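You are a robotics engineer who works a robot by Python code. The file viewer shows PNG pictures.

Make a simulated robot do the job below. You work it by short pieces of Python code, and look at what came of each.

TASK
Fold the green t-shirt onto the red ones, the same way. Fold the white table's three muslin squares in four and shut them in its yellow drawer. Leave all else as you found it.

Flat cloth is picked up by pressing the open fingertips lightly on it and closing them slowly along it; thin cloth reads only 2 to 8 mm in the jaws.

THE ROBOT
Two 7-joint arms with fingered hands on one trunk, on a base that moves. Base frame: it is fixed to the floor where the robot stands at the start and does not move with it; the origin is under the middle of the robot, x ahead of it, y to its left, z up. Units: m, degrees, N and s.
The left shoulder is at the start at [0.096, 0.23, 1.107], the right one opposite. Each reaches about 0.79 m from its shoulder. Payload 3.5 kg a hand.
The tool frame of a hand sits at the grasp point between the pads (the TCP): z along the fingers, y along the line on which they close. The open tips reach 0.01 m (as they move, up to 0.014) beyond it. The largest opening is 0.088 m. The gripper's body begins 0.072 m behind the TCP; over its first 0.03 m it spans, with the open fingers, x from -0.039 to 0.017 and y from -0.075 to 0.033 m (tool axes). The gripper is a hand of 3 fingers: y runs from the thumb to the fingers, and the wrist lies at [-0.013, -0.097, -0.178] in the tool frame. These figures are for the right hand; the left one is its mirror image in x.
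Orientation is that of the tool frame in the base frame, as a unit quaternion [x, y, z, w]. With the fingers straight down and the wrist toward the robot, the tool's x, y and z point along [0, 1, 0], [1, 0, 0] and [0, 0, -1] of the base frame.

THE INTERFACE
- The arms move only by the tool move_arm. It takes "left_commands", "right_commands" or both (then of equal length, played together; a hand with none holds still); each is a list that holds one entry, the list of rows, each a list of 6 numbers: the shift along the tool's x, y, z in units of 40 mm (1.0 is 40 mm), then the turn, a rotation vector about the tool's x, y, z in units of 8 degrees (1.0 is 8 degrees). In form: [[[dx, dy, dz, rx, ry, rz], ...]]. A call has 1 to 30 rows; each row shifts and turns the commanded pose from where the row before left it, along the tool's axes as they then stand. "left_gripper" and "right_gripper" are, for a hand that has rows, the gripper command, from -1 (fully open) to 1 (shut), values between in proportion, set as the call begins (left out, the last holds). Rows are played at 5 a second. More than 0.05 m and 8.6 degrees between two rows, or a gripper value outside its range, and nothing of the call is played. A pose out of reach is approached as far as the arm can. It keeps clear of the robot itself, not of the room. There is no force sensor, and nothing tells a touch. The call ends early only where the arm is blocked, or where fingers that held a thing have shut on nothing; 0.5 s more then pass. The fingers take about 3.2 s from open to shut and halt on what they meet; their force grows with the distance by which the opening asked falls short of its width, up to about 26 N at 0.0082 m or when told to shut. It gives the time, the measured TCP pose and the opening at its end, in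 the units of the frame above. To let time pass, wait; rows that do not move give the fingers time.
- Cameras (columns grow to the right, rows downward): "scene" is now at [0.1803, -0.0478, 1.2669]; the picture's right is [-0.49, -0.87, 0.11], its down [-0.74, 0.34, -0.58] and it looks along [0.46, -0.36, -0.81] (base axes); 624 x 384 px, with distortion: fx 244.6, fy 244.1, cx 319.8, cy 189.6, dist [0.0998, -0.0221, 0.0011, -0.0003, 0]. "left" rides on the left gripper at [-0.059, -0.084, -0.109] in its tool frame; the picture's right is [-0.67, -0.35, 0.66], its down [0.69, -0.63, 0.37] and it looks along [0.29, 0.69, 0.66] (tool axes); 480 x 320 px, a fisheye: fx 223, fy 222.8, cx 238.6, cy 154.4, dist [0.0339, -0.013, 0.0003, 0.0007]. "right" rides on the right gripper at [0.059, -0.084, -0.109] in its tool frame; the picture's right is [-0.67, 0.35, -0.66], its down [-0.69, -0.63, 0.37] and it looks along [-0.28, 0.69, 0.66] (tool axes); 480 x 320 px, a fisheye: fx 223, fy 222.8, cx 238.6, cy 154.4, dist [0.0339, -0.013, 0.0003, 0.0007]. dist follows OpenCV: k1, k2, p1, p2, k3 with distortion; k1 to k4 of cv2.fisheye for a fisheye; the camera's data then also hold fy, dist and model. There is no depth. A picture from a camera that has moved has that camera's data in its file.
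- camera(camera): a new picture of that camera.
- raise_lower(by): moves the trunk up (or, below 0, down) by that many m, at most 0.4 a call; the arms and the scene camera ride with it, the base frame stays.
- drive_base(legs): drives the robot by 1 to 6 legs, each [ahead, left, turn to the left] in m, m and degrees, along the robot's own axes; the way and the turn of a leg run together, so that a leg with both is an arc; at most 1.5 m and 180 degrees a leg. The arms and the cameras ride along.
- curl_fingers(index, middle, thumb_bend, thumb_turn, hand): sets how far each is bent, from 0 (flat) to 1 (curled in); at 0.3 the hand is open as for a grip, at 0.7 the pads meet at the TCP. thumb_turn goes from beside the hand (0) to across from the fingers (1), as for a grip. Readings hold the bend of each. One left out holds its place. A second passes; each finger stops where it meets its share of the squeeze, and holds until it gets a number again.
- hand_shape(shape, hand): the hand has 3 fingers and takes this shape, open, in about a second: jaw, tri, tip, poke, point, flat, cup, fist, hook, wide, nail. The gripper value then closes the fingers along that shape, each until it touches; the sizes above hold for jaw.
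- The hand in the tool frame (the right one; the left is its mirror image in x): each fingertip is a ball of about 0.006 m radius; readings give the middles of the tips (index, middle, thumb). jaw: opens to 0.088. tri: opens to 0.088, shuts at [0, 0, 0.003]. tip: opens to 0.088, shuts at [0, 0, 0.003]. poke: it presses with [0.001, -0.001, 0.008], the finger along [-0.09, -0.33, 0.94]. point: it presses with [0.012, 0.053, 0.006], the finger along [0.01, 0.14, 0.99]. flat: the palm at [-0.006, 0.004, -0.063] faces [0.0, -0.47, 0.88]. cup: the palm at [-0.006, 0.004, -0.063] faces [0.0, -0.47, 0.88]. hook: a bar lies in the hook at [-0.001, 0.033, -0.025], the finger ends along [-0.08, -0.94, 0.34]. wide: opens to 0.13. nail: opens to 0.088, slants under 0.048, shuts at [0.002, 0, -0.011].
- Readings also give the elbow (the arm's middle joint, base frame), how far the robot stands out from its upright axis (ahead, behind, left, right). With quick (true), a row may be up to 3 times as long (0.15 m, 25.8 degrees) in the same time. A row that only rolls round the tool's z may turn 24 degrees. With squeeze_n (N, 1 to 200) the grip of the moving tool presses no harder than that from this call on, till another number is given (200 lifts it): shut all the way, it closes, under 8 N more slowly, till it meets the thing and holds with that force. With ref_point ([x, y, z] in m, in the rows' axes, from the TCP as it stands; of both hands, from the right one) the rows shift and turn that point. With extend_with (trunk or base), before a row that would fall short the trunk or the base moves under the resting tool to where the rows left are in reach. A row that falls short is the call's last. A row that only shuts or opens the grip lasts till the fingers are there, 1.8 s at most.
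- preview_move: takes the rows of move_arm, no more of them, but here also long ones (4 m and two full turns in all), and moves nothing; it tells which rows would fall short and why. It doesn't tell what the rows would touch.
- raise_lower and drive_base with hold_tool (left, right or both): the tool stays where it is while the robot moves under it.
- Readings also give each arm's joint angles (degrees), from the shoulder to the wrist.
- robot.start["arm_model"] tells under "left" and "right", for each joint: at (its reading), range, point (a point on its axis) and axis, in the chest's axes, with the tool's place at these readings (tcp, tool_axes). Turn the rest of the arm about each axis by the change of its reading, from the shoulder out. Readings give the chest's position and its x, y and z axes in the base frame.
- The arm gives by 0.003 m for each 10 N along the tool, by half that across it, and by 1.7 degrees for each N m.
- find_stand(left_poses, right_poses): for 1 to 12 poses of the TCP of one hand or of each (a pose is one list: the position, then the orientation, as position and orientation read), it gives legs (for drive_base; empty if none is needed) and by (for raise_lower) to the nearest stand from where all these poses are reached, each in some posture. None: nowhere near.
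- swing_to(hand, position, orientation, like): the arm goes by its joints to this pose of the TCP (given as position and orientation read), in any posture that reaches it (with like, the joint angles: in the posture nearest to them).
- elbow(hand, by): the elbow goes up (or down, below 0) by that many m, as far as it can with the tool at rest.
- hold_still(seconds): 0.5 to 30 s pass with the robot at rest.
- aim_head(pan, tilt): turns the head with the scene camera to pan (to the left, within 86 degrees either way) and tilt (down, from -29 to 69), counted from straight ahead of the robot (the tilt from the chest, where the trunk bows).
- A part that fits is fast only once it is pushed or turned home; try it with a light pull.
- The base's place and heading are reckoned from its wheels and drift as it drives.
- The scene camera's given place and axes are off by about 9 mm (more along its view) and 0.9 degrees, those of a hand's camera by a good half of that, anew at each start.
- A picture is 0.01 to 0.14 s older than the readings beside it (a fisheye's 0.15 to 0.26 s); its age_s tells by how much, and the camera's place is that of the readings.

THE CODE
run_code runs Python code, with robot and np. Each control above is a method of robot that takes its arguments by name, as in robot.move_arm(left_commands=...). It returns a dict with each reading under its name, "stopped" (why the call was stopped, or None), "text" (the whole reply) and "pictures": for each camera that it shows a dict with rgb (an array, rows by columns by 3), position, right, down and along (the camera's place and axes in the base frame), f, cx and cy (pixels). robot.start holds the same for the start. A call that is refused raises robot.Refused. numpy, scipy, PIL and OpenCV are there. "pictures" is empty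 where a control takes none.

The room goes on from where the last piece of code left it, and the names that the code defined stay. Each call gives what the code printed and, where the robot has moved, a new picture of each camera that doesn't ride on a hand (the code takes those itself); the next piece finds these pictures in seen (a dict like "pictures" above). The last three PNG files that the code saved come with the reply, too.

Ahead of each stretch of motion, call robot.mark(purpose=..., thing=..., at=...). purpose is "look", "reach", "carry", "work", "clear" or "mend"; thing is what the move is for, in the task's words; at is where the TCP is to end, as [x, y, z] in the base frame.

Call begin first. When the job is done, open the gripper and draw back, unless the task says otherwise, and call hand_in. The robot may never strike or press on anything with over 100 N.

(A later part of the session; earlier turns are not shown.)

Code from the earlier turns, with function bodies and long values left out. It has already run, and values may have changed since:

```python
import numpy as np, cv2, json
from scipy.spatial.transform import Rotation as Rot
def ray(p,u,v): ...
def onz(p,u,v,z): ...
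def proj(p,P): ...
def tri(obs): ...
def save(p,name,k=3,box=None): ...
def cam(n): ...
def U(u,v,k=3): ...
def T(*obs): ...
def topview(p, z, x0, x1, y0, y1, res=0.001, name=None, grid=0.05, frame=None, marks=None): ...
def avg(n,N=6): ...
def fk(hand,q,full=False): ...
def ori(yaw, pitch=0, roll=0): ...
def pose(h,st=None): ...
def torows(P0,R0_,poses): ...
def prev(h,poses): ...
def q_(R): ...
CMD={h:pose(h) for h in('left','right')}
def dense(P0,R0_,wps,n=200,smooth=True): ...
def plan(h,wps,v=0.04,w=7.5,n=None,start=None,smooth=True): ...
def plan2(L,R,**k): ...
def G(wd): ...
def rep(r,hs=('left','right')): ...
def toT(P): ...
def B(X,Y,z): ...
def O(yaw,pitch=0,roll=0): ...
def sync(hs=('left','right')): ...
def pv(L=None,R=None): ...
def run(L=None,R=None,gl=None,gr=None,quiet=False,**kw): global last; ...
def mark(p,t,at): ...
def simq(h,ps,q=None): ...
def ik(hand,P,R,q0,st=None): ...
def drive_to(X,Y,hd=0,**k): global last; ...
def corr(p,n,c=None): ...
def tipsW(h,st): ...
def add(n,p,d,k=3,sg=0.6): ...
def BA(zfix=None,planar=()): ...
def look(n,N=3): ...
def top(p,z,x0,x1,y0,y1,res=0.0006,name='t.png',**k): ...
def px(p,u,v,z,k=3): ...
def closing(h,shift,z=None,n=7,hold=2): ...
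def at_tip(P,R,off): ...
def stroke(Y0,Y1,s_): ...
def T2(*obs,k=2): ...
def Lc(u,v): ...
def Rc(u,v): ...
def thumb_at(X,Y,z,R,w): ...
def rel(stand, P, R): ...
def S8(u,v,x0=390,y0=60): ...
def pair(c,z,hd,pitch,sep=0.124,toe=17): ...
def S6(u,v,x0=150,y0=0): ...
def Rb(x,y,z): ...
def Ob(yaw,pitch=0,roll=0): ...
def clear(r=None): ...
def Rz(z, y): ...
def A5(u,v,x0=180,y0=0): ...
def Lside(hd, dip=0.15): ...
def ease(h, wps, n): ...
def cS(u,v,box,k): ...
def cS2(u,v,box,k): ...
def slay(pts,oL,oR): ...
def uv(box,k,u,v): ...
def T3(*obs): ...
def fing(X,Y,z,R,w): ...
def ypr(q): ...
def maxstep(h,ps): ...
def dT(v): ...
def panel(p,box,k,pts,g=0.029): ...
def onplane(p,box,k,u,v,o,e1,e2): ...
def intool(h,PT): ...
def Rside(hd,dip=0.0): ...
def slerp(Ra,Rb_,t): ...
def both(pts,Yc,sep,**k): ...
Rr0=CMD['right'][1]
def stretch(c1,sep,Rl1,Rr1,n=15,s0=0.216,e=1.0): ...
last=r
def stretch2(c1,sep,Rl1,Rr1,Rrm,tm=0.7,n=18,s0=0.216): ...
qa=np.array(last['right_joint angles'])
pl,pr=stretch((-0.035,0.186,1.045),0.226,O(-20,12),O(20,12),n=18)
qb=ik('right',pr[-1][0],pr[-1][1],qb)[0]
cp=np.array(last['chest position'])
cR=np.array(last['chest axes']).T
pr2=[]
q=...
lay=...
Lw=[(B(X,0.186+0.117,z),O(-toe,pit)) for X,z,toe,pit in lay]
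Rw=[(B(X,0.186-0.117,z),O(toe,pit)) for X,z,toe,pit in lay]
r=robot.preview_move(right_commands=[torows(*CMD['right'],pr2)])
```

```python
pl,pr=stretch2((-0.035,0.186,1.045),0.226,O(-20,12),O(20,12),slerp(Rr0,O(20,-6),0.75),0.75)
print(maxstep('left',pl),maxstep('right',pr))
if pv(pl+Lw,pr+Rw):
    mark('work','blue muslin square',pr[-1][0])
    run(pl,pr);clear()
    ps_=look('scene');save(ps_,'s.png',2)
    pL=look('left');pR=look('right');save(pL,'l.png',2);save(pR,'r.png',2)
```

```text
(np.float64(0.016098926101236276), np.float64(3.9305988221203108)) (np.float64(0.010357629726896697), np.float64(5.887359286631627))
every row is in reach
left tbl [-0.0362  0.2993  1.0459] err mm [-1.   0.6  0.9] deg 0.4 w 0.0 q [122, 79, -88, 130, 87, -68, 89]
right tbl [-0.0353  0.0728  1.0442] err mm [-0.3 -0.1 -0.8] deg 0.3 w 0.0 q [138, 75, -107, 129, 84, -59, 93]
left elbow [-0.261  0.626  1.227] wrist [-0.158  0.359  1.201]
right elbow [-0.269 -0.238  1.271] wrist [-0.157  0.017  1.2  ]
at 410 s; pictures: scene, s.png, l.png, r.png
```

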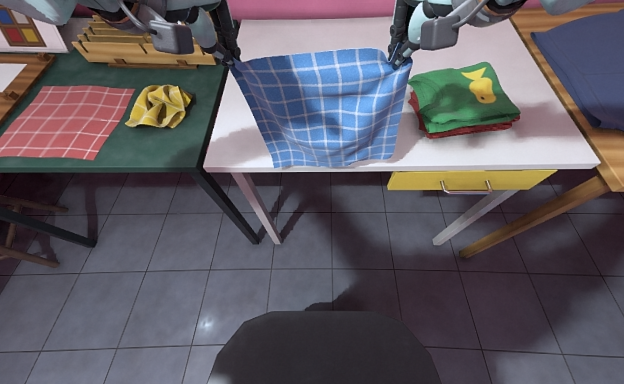

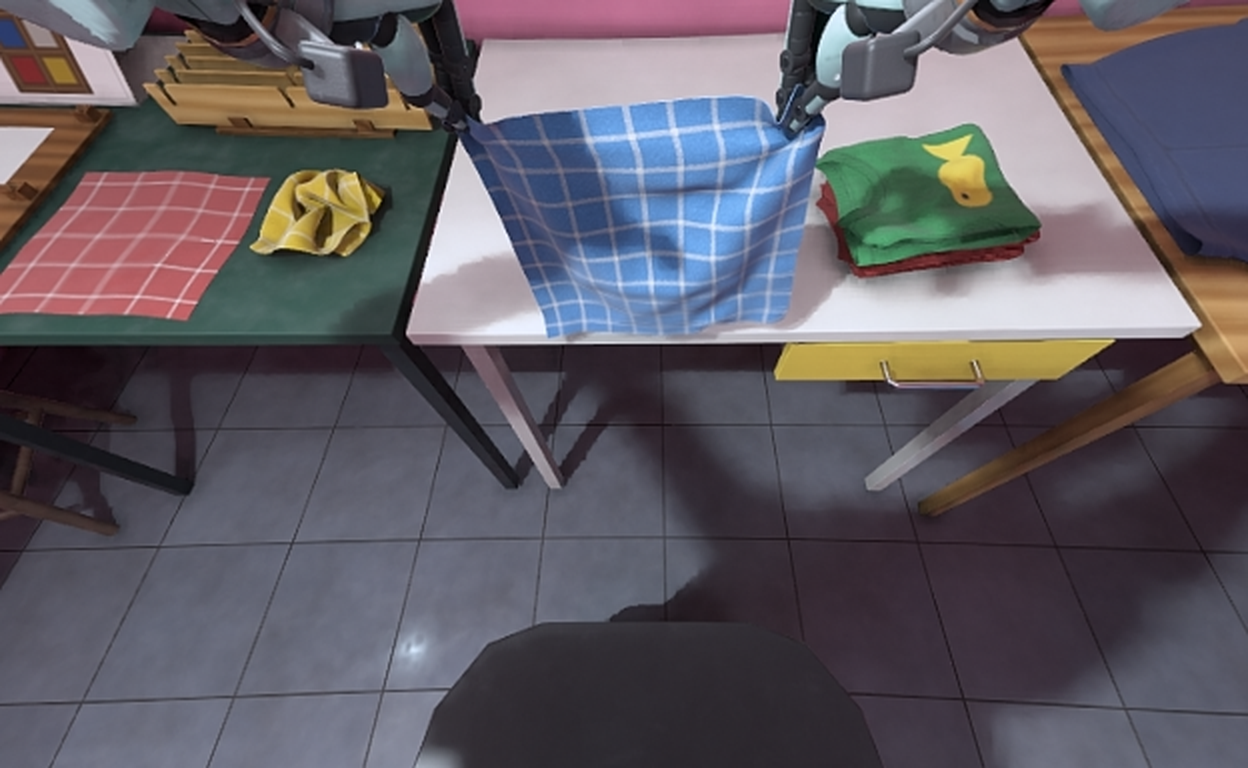

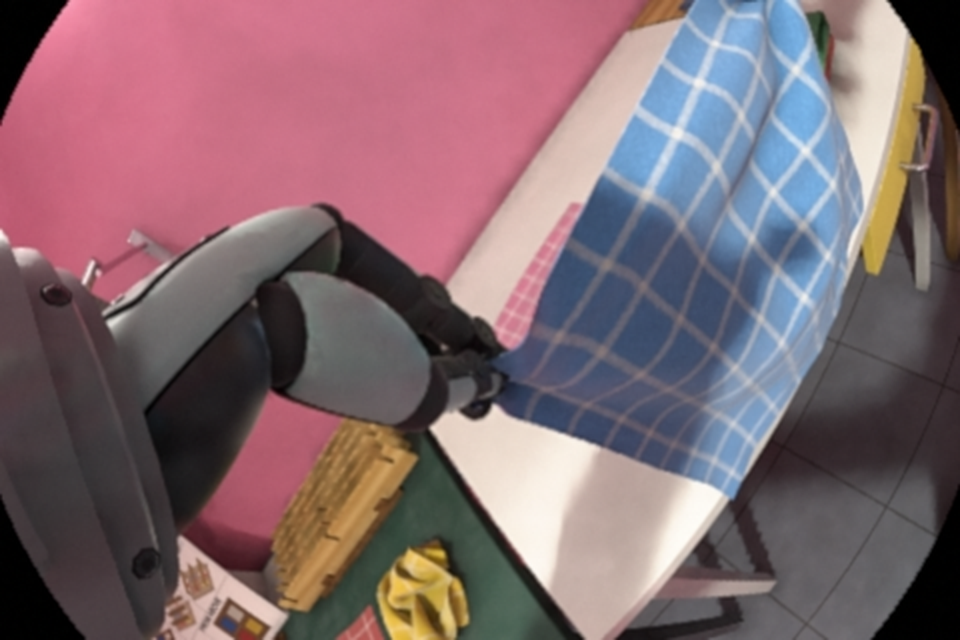

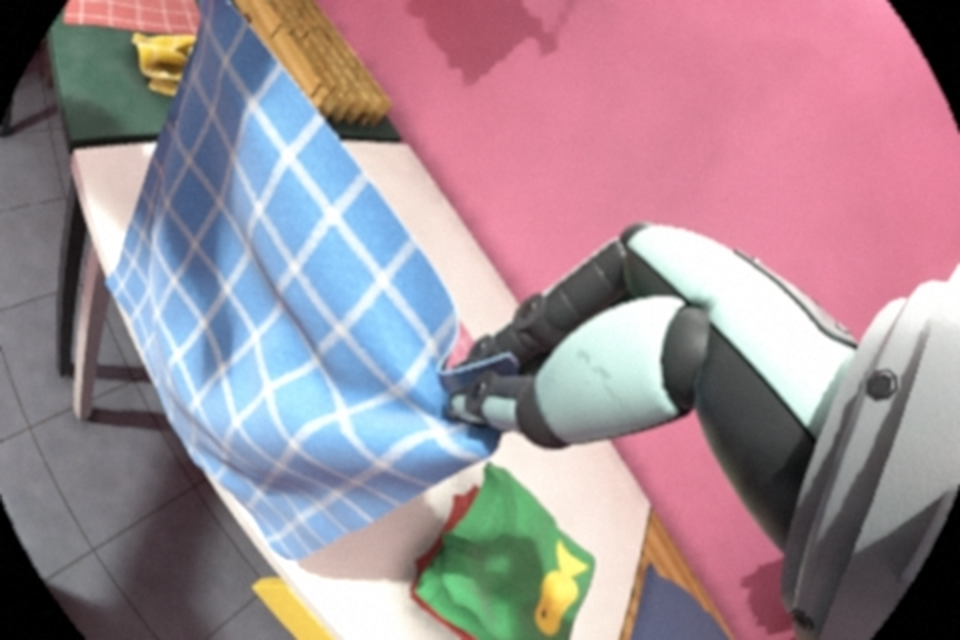

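```python
z0=(0,0)
print('hemL',T3((ps_,z0,2,548,337),(pL,z0,2,735,497),(pR,z0,2,108,283)))
print('hemR',T3((ps_,z0,2,790,320),(pL,z0,2,863,205),(pR,z0,2,290,560)))
print('topR corner',T3((ps_,z0,2,797,88),(pR,z0,2,515,358)))
print('rightmost',T3((ps_,z0,2,824,122),(pR,z0,2,500,440)))
for u,v in[(410,333),(520,332),(850,326),(1000,326),(1198,323)]: print(toT(px(ps_,u,v,0.760,2)).round(3) if len(px(ps_,u,v,0.760,2))==3 else px(ps_,u,v,0.76,2))
save(ps_,'a.png',5,(215,30,425,180));save(pL,'b.png',6,(200,140,300,240));save(pR,'c.png',6,(190,140,300,250))
```

```text
hemL (array([-0.0313,  0.2908,  0.78  ]), array([0.0025, 0.0019, 0.0012]))
hemR (array([-0.0252,  0.0191,  0.7982]), array([0.0043, 0.0018, 0.0043]))
topR corner (array([-0.0173,  0.0745,  1.0531]), array([0.0005, 0.0005]))
rightmost (array([-0.0253,  0.0515,  1.0331]), array([0.0002, 0.0002]))
[-0.848  0.537  0.76 ]
[-0.815  0.41   0.76 ]
[-0.714  0.022  0.76 ]
[-0.677 -0.141  0.76 ]
[-0.628 -0.34   0.76 ]
at 410 s; pictures: a.png, b.png, c.png
```

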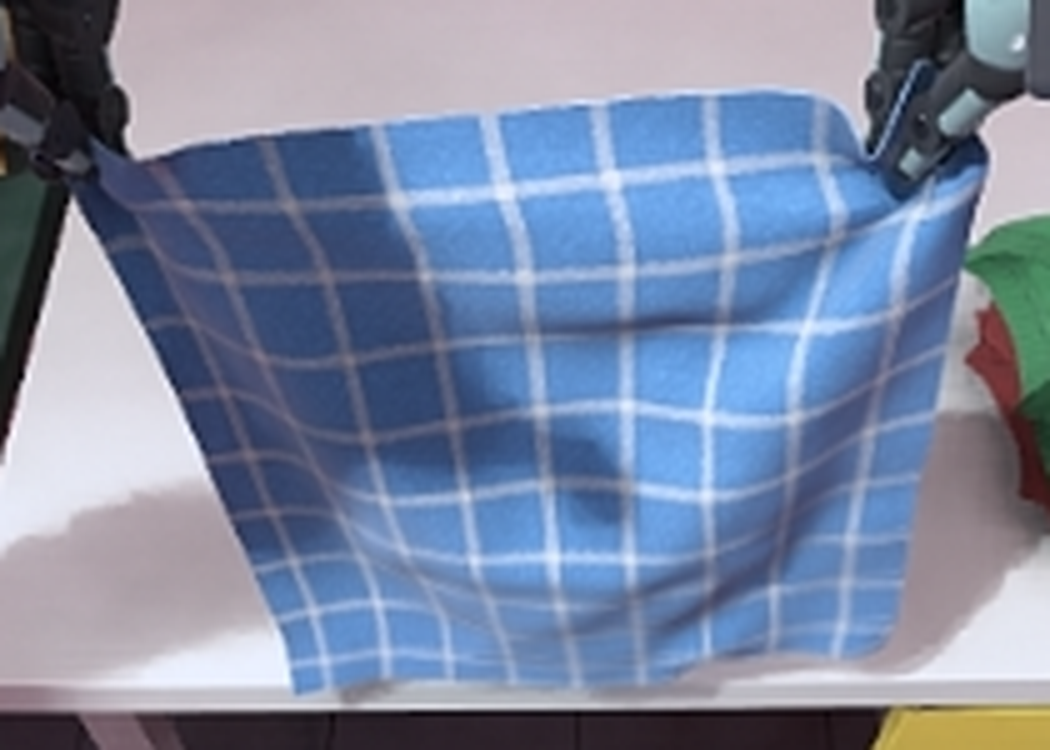

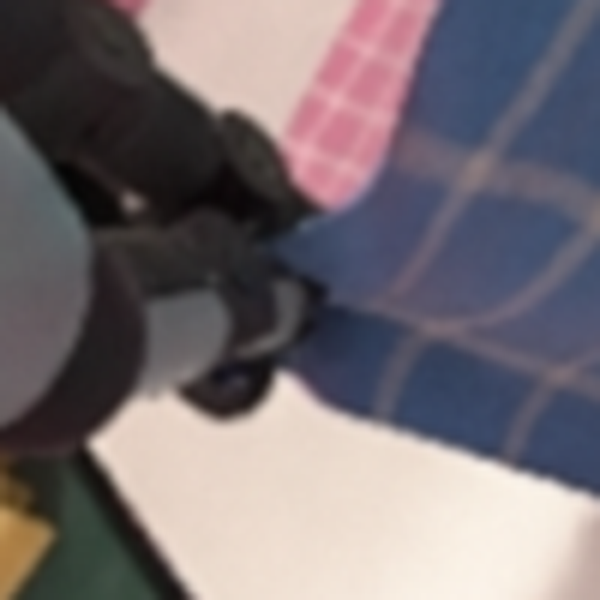

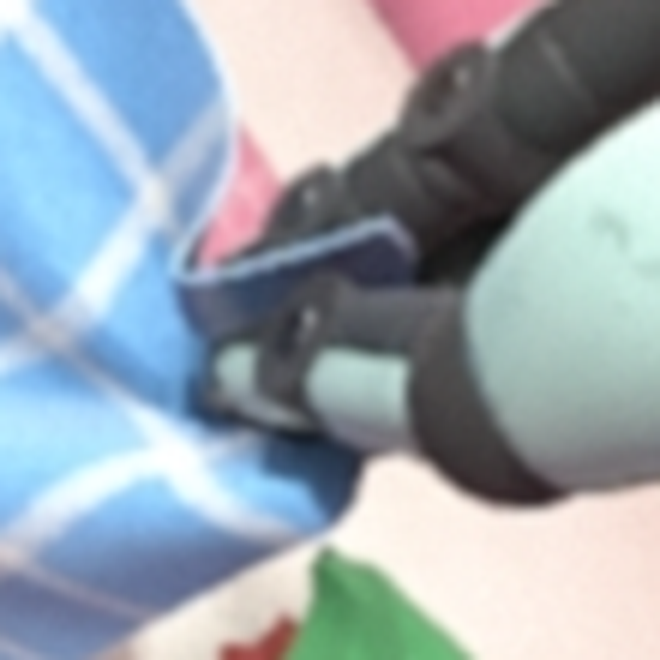

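```python
for u,v in[(410,333),(520,332),(850,326),(1000,326),(1198,323)]: print(px(ps_,u,v,0.760,2))
save(ps_,'a.png',6,(190,150,330,190))
top(ps_,0.76,-0.08,0.45,-0.45,0.5,res=0.0008,name='t.png')
```

```text
[-0.0121  0.4639  0.76  ]
[-0.0117  0.3322  0.76  ]
[-0.0096 -0.0685  0.76  ]
[-0.0139 -0.2356  0.76  ]
[-0.0152 -0.4402  0.76  ]
at 410 s; pictures: a.png, t.png
```

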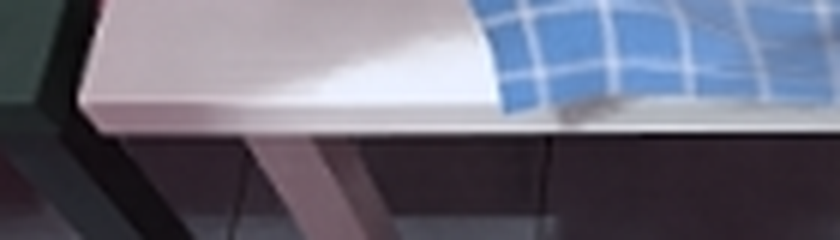

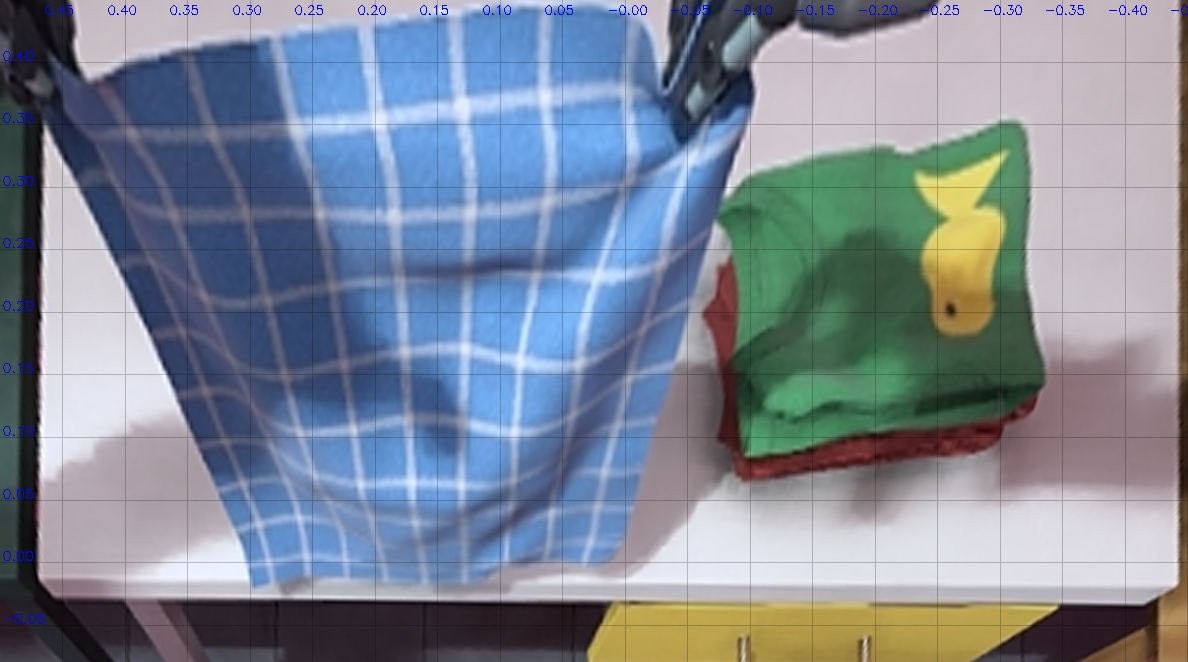

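```python
def both2(pts,Yc,sep,dl=0.0085,**k):
    Lw=[];Rw=[]
    for X,z,toe,pit,a in pts:
        d=dl*np.array([np.cos(np.radians(a)),np.sin(np.radians(a))])
        Lw.append((B(X+d[0],Yc+sep/2,z+d[1]),O(-toe,pit)));Rw.append((B(X-d[0],Yc-sep/2,z-d[1]),O(toe,pit)))
    return plan2(Lw,Rw,**k)
L,R=both2([(-0.037,1.005,20,12,90),(-0.025,0.980,20,12,88),(0.04,0.970,20,12,75),(0.10,0.943,20,12,65),(0.148,0.905,20,12,60),(0.170,0.878,20,12,60)],0.1945,0.230,v=0.018)
print(len(L),maxstep('left',L),maxstep('right',R))
if pv(L,R):
    mark('work','blue muslin square',R[-1][0])
    run(L,R);clear()
    ps_=look('scene');save(ps_,'a.png',4,(190,20,440,200))
    top(ps_,0.762,-0.08,0.30,-0.05,0.40,res=0.0005,name='t.png')
```

```text
17 (np.float64(0.017336877657967896), np.float64(5.593784741981436e-15)) (np.float64(0.01774740045259387), np.float64(7.631939710483454e-15))
every row is in reach
left tbl [0.1734 0.3097 0.8868] err mm [-0.8  0.4  1.4] deg 0.4 w 0.0 q [100, 52, -93, 79, 74, -37, 59]
right tbl [0.1656 0.0794 0.8717] err mm [-0.2 -0.1  1.1] deg 0.1 w 0.0 q [109, 47, -109, 79, 67, -30, 75]
left elbow [-0.161  0.545  1.121] wrist [0.052 0.369 1.043]
right elbow [-0.152 -0.147  1.15 ] wrist [0.044 0.024 1.028]
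at 414 s; pictures: scene, a.png, t.png
```

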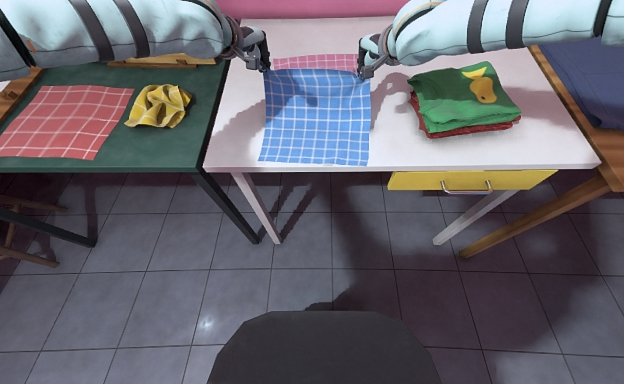

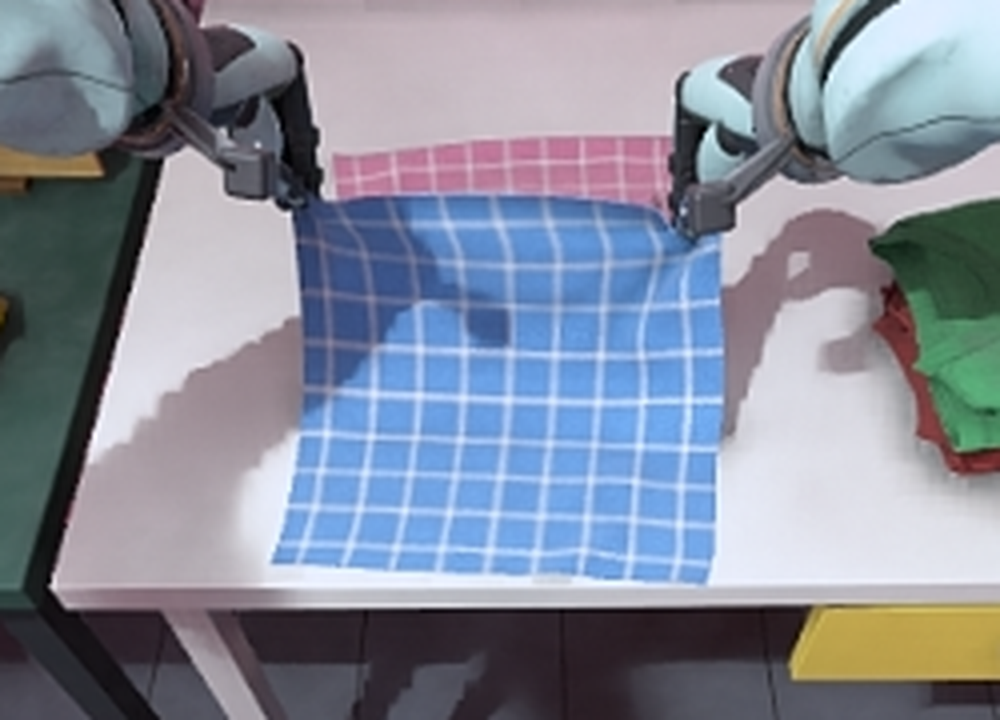

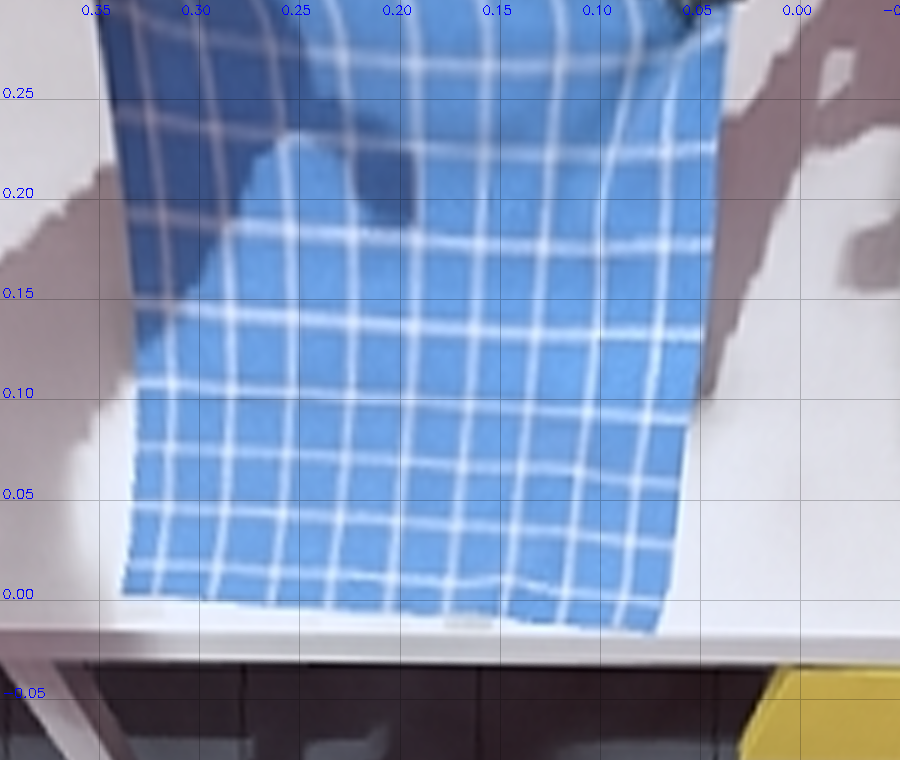

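```python
pL=look('left');pR=look('right')
top(pL,0.762,-0.06,0.16,0.0,0.40,res=0.0005,name='a.png');top(pR,0.762,-0.06,0.16,0.0,0.40,res=0.0005,name='b.png')
save(pR,'c.png',2)
```

```text
at 414 s; pictures: a.png, b.png, c.png
```

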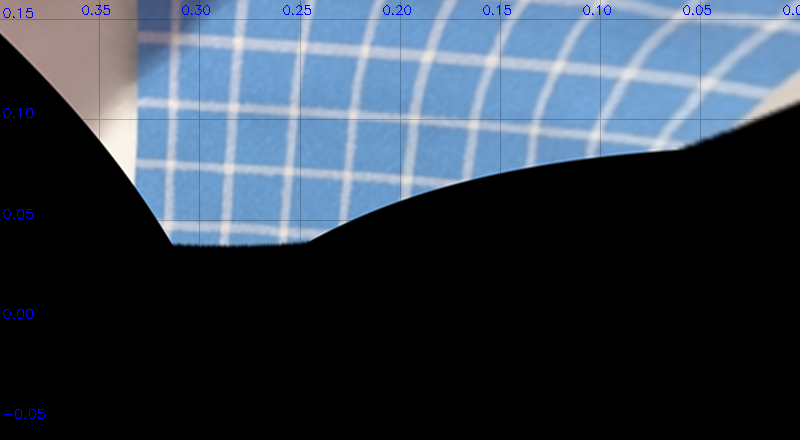

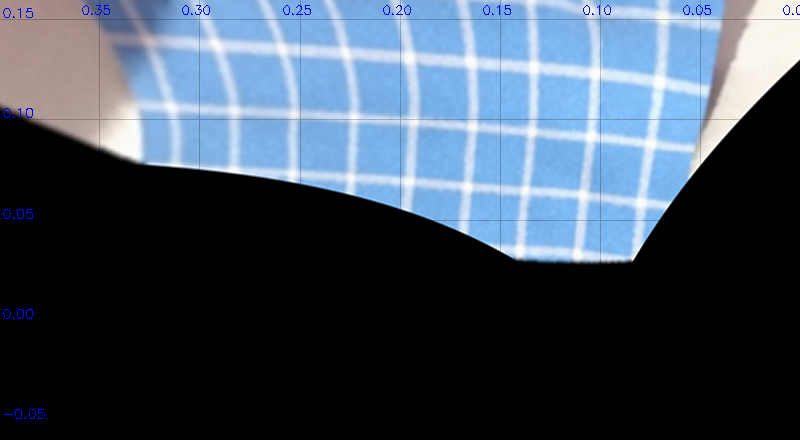

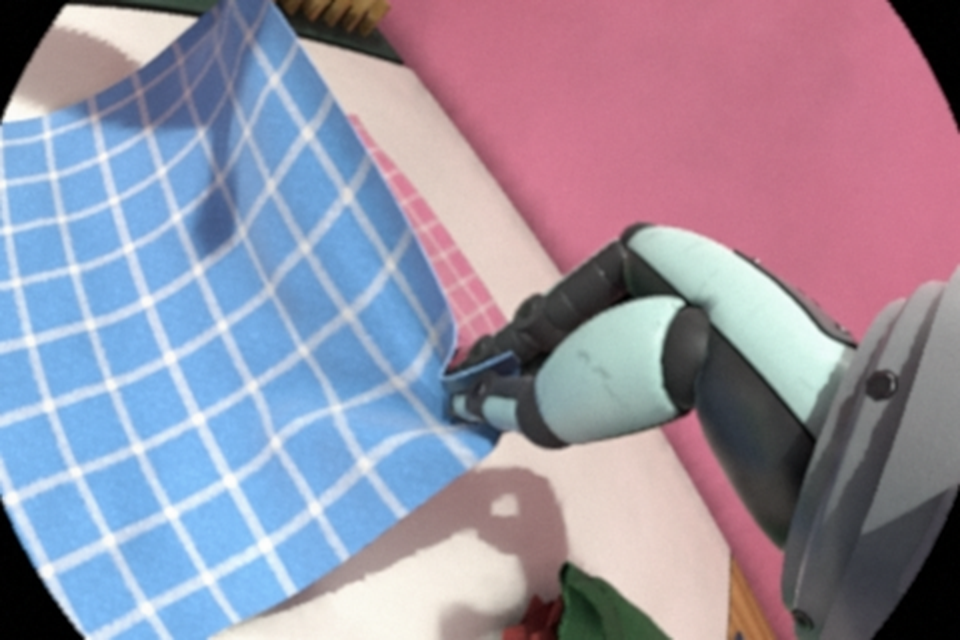

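```python
Lw=[(B(X,Y,z),O(-20,p)) for X,Y,z,p in[(0.136,0.315,0.881,14),(0.083,0.321,0.854,26),(0.040,0.326,0.821,36),(0.010,0.328,0.798,42),(0.009,0.328,0.785,44)]]
Rw=[(B(X,Y,z),O(20,p)) for X,Y,z,p in[(0.132,0.084,0.871,14),(0.083,0.089,0.848,26),(0.042,0.093,0.817,36),(0.013,0.095,0.798,42),(0.012,0.095,0.785,44)]]
L,R=plan2(Lw,Rw,v=0.016)
print(len(L),maxstep('left',L),maxstep('right',R))
if pv(L,R):
    mark('work','blue muslin square',R[-1][0])
    run(L,R);clear()
    ps_=look('scene');pL=look('left');pR=look('right')
    top(ps_,0.765,-0.08,0.30,-0.05,0.42,res=0.0005,name='t.png');save(pL,'l.png',2);save(pR,'r.png',2)
```

```text
13 (np.float64(0.015803483843089557), np.float64(3.197891168484578)) (np.float64(0.014579066885242775), np.float64(3.256340981016413))
every row is in reach
left tbl [0.008  0.3285 0.7855] err mm [-0.8  0.7  0.5] deg 0.1 w 0.0 q [47, 62, -70, 117, -26, -56, 122]
right tbl [0.0114 0.0953 0.7848] err mm [-0.5  0.4 -0.2] deg 0.3 w 0.0 q [65, 53, -89, 114, -16, -73, 132]
left elbow [-0.288  0.648  0.955] wrist [-0.171  0.408  0.849]
right elbow [-0.221 -0.234  0.975] wrist [-0.167  0.018  0.847]
at 419 s; pictures: scene, t.png, l.png, r.png
```

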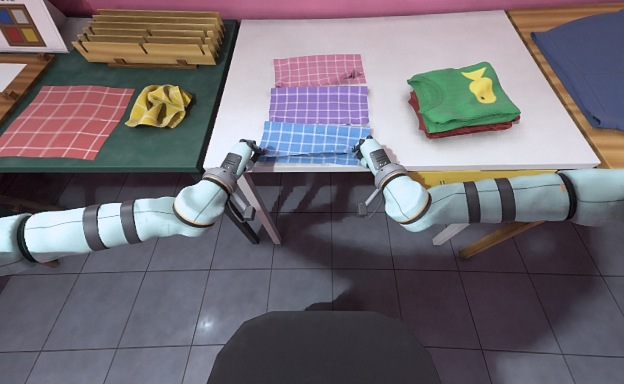

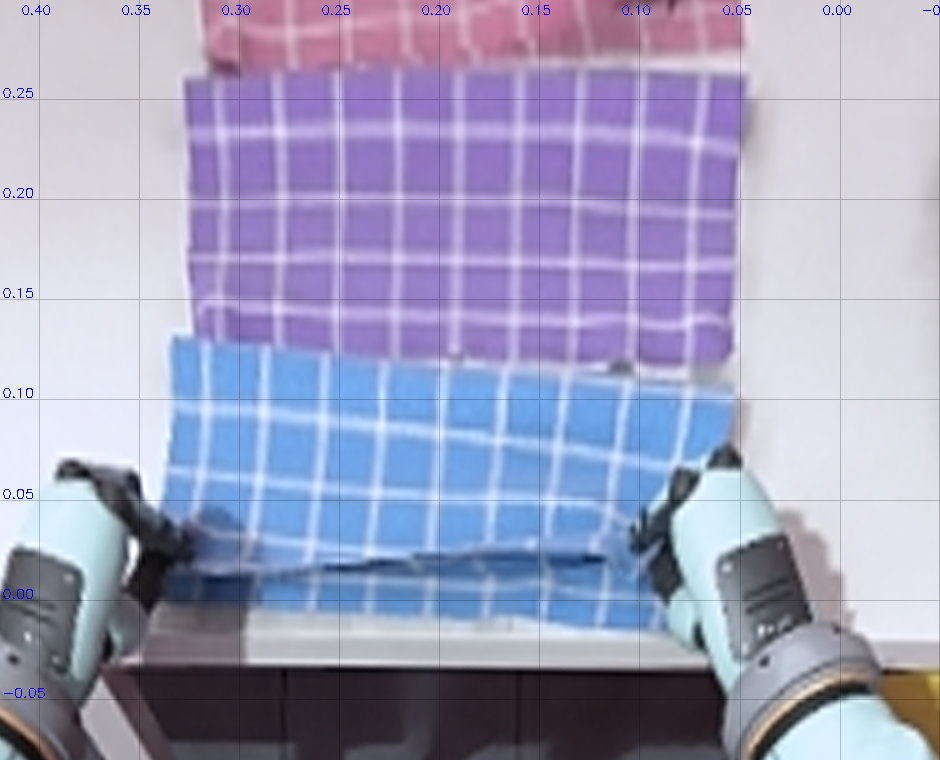

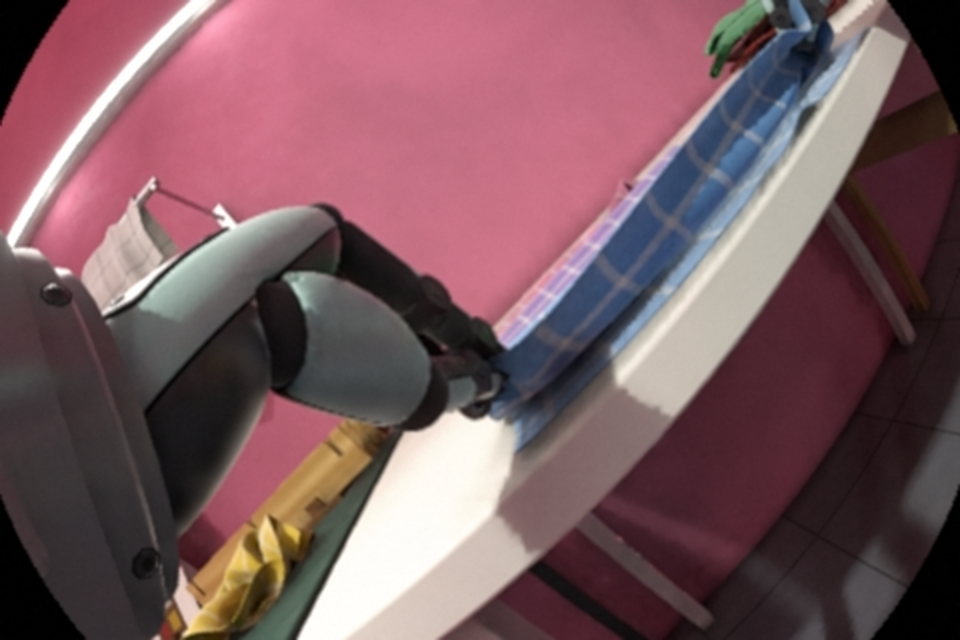

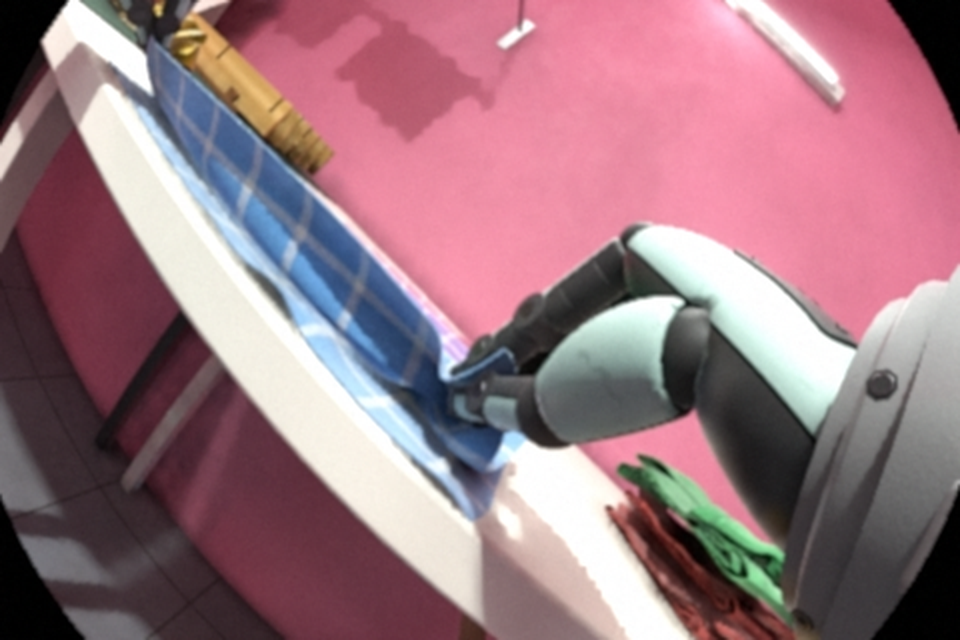

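```python
Lu=[(B(X,Y,z),O(-20,p)) for X,Y,z,p in[(0.040,0.327,0.818,38),(0.088,0.325,0.855,30),(0.138,0.322,0.882,22)]]
Ru=[(B(X,Y,z),O(20,p)) for X,Y,z,p in[(0.048,0.094,0.816,38),(0.098,0.092,0.849,30),(0.146,0.089,0.872,22)]]
Ld=[(B(X,Y,z),O(-20,p)) for X,Y,z,p in[(0.094,0.325,0.854,30),(0.051,0.327,0.821,38),(0.024,0.328,0.798,43),(0.011,0.328,0.785,44)]]
Rd=[(B(X,Y,z),O(20,p)) for X,Y,z,p in[(0.106,0.092,0.847,30),(0.064,0.094,0.817,38),(0.036,0.095,0.798,43),(0.019,0.095,0.785,44)]]
L1=ease('left',Lu,9);R1=ease('right',Ru,9)
sv=dict(CMD);CMD['left']=L1[-1];CMD['right']=R1[-1]
L2=ease('left',Ld,13);R2=ease('right',Rd,13);CMD.update(sv)
L=L1+L2;R=R1+R2
print(len(L),maxstep('left',L),maxstep('right',R))
if pv(L,R):
    mark('mend','blue muslin square',R[-1][0])
    run(L,R);clear()
    ps_=look('scene');pL=look('left');pR=look('right')
    top(ps_,0.765,-0.08,0.30,-0.05,0.42,res=0.0005,name='t.png');save(pL,'l.png',2);save(pR,'r.png',2)
```

```text
22 (np.float64(0.027159722190377506), np.float64(3.745506153893387)) (np.float64(0.026810228801294824), np.float64(3.811345885641452))
every row is in reach
left tbl [0.0102 0.3288 0.786 ] err mm [-0.6  1.   1. ] deg 0.2 w 0.0 q [46, 61, -69, 117, -26, -55, 120]
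right tbl [0.0191 0.0952 0.7852] err mm [0.1 0.1 0.2] deg 0.2 w 0.0 q [65, 53, -88, 113, -16, -72, 131]
left elbow [-0.29   0.648  0.951] wrist [-0.169  0.408  0.849]
right elbow [-0.22  -0.233  0.974] wrist [-0.16   0.019  0.848]
at 424 s; pictures: scene, t.png, l.png, r.png
```

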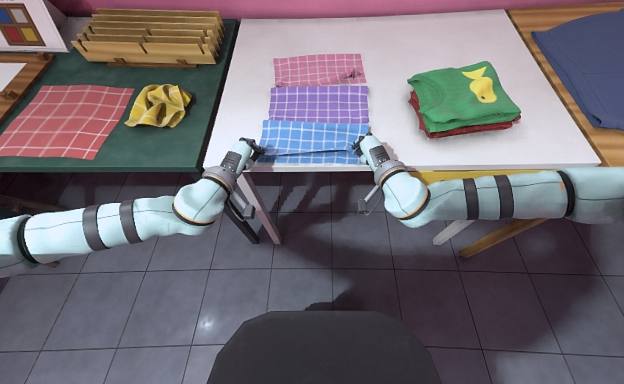

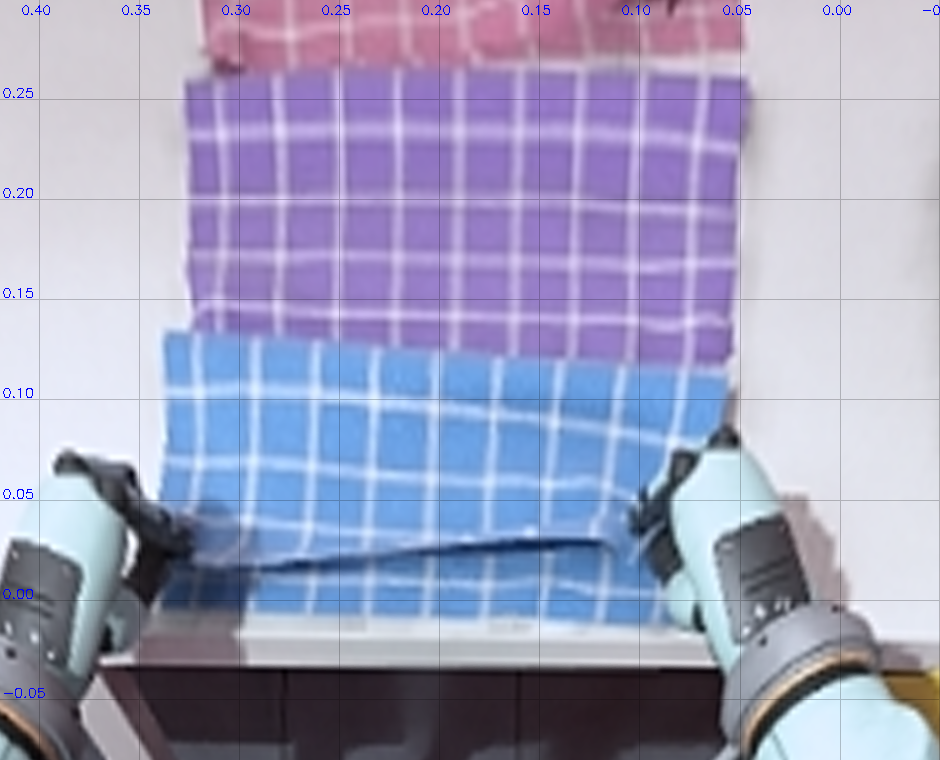

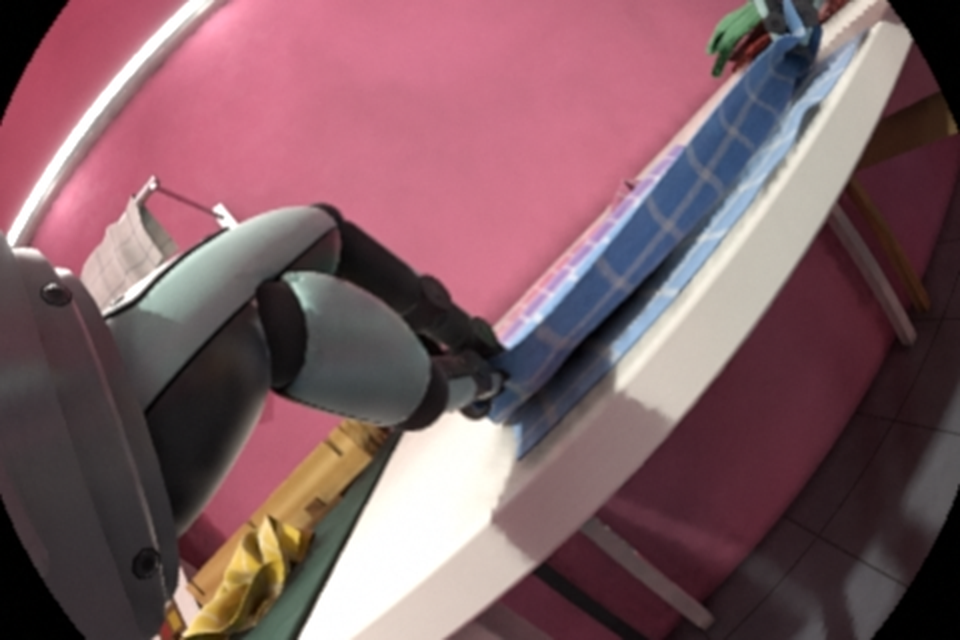

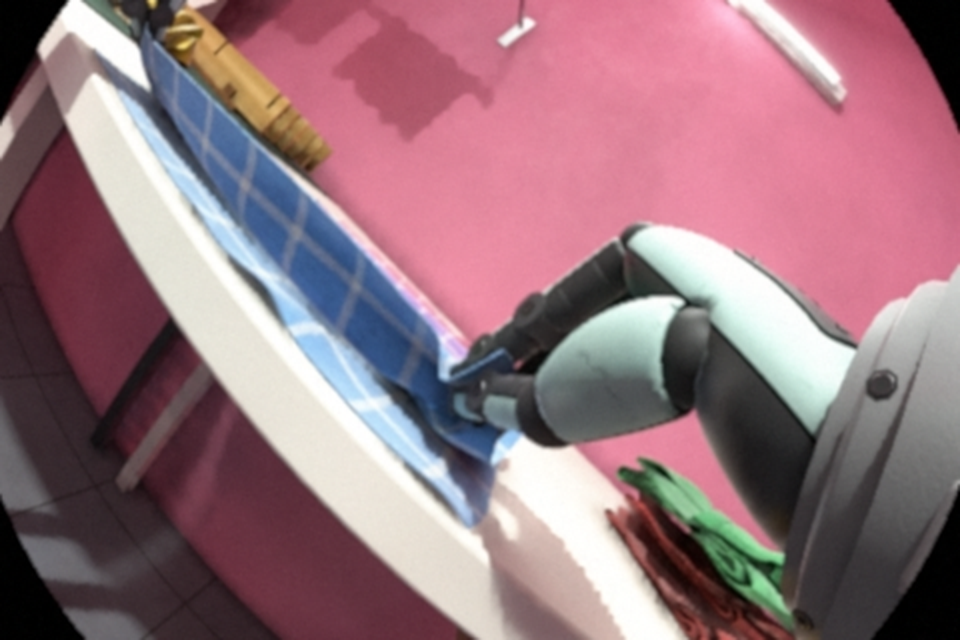

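```python
mark('clear','blue muslin square',B(-0.045,0.088,0.825))
run([CMD['left']]*3,[CMD['right']]*3,gl=G(0.022),gr=G(0.022),quiet=True)
Lw=[(B(X,Y,z),O(-20,44)) for X,Y,z in[(-0.005,0.331,0.787),(-0.028,0.334,0.795),(-0.045,0.336,0.825)]]
Rw=[(B(X,Y,z),O(20,44)) for X,Y,z in[(0.002,0.092,0.787),(-0.026,0.089,0.794),(-0.045,0.088,0.825)]]
L,R=plan2(Lw,Rw,v=0.014)
run(L,R)
ps_=look('scene');pL=look('left');pR=look('right')
top(ps_,0.765,-0.08,0.45,-0.05,0.42,res=0.0005,name='t.png');save(pL,'l.png',2);save(pR,'r.png',2)
```

```text
left tbl [-0.0455  0.337   0.8257] err mm [-0.2  1.1  0.7] deg 0.2 w 0.0226 q [43, 69, -67, 132, -20, -64, 118]
right tbl [-0.0452  0.0876  0.8249] err mm [-0.3 -0.3 -0.1] deg 0.2 w 0.0218 q [62, 59, -87, 130, -11, -83, 127]
at 427 s; pictures: scene, t.png, l.png, r.png
```

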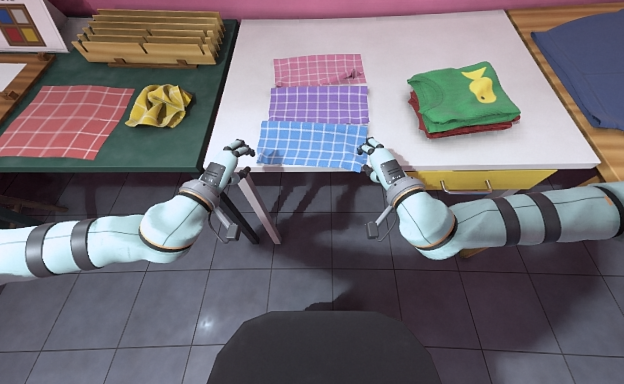

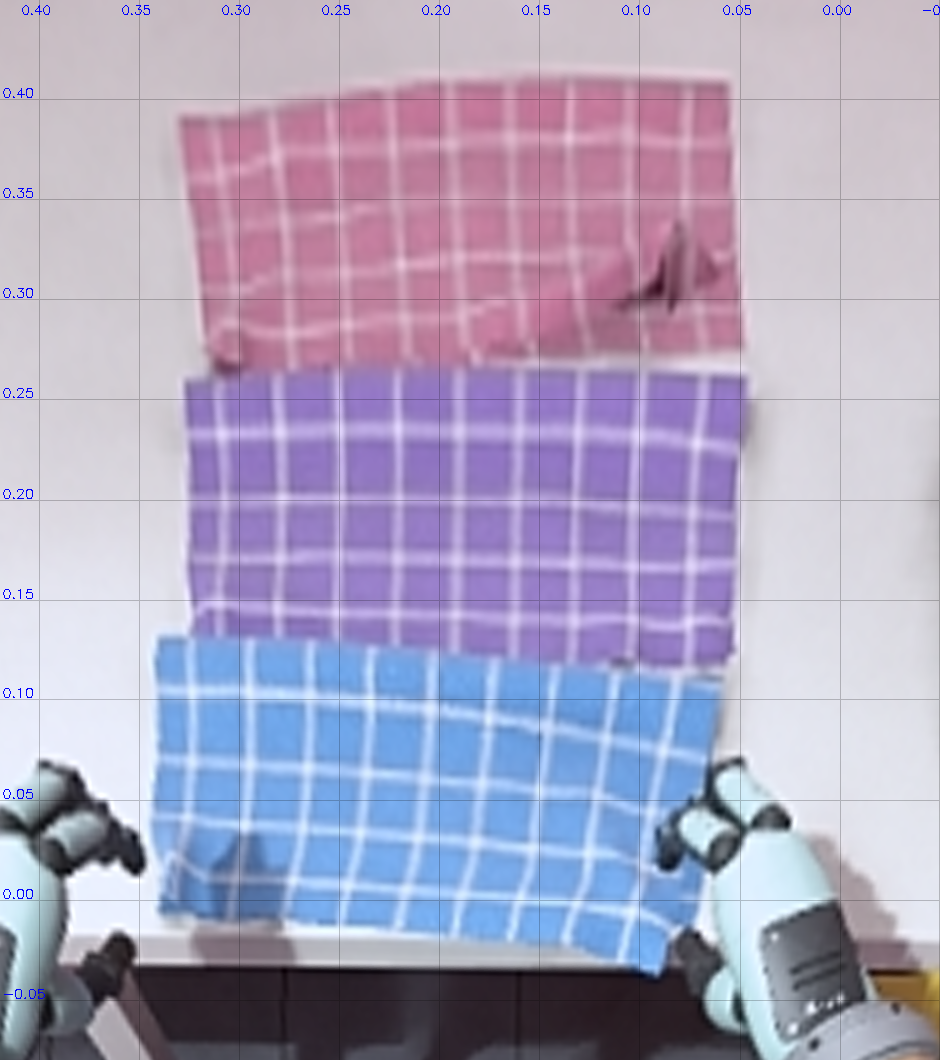

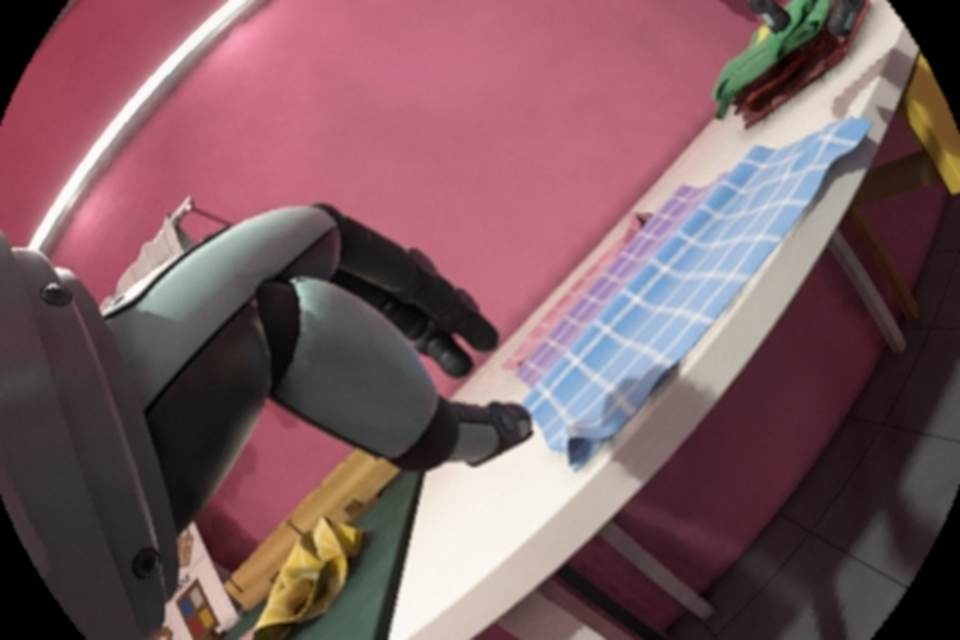

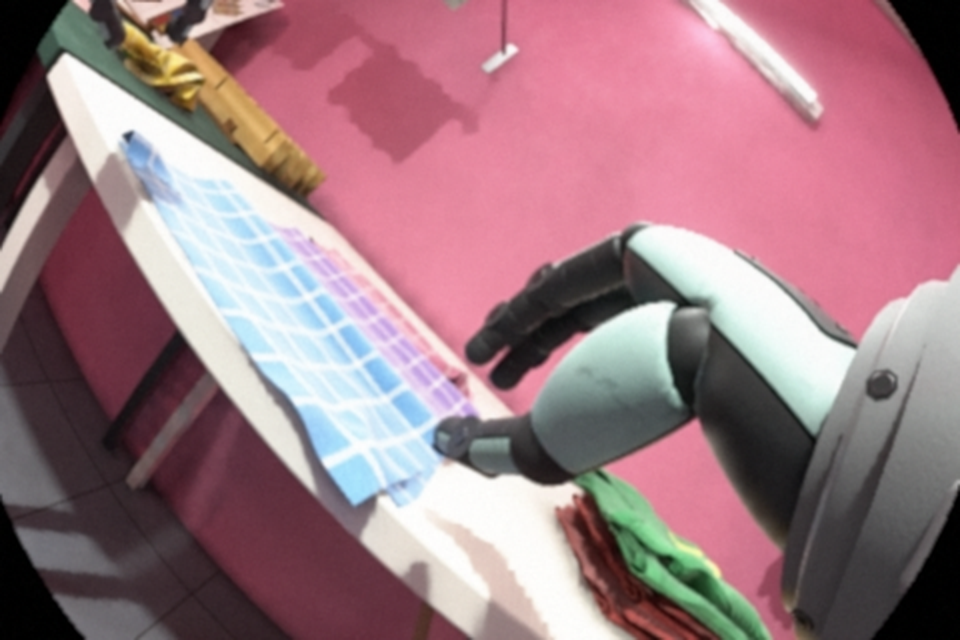

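```python
save(ps_,'a.png',6,(390,150,570,215))
psA=ps_
print(last['text'][:1500])
hw=[(B(-0.085,0.03,0.815),O(15,47)),(B(-0.115,-0.11,0.76),O(5,53)),(B(-0.105,-0.192,0.722),O(0,55))]
Rr=plan('right',hw,v=0.035)
more=[(B(-0.05,-0.192,0.685),O(0,55)),(B(-0.15,-0.192,0.685),O(0,55)),(B(-0.22,-0.192,0.685),O(0,55)),(B(-0.26,-0.192,0.685),O(0,55)),(B(-0.30,-0.192,0.685),O(0,55))]
pv(None,Rr+more);q=simq('right',Rr);q=simq('right',more[:1],q);q=simq('right',more[1:],q)
```

```text
clock: 427.0
left_position: [0.7162, 0.0718, 0.8257]
left_orientation: [0.82, 0.433, 0.174, 0.33]
left_width: 0.0226
left_shape: jaw
left_bend: [0.6, 0.6, 0.59, 1.0]
left_fingertips: [[-0.0042, 0.017, 0.0042], [0.0097, 0.0175, 0.0027], [-0.0001, -0.0178, 0.0015]]
left_joint angles: [42.6, 69.3, -67.3, 132.2, -20.4, -63.5, 118.1]
left_elbow: [0.536, 0.464, 0.977]
right_position: [0.6548, -0.1699, 0.8249]
right_orientation: [0.623, 0.687, 0.277, 0.253]
right_width: 0.0218
right_shape: jaw
right_bend: [0.6, 0.6, 0.6, 1.0]
right_fingertips: [[0.0045, 0.0171, 0.0028], [-0.0086, 0.0165, 0.0031], [0.0001, -0.0177, 0.0027]]
right_joint angles: [62.2, 58.7, -87.0, 130.4, -10.7, -83.0, 127.2]
right_elbow: [0.378, -0.459, 0.982]
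left joints allow a turn about the tool's z of: [270.0, -110.0]
right joints allow a turn about the tool's z of: [110.0, -220.0]
trunk travel left (down, up): [-0.166, 0.288]
robot x, y, heading: [0.2017, 0.0436, -14.4]
stands out: [0.52, 0.25, 0.56, 0.51]
chest position: [0.2412, 0.0311, 1.0848]
chest axes: [[0.9447, -0.2422, -0.2211], [0.2483, 0.9687, -0.0003], [0.2143, -0.0547, 0.9752]]
head pan, tilt: [0.1, 48.0]
every row is in reach
right [ 18.  76. -71. 108. -53. -86. 169.] 0.0 [ 0.2  -0.49  0.98]
right [ 22.  66. -67.  93. -58. -76. 169.] 0.0 [ 0.22 -0.48  0.93]
right [-32.  59. -36. 109. -90. -78. 169.] 0.0068 [ 0.02 -0.41  0.96]
at 427 s; pictures: scene, a.png
```

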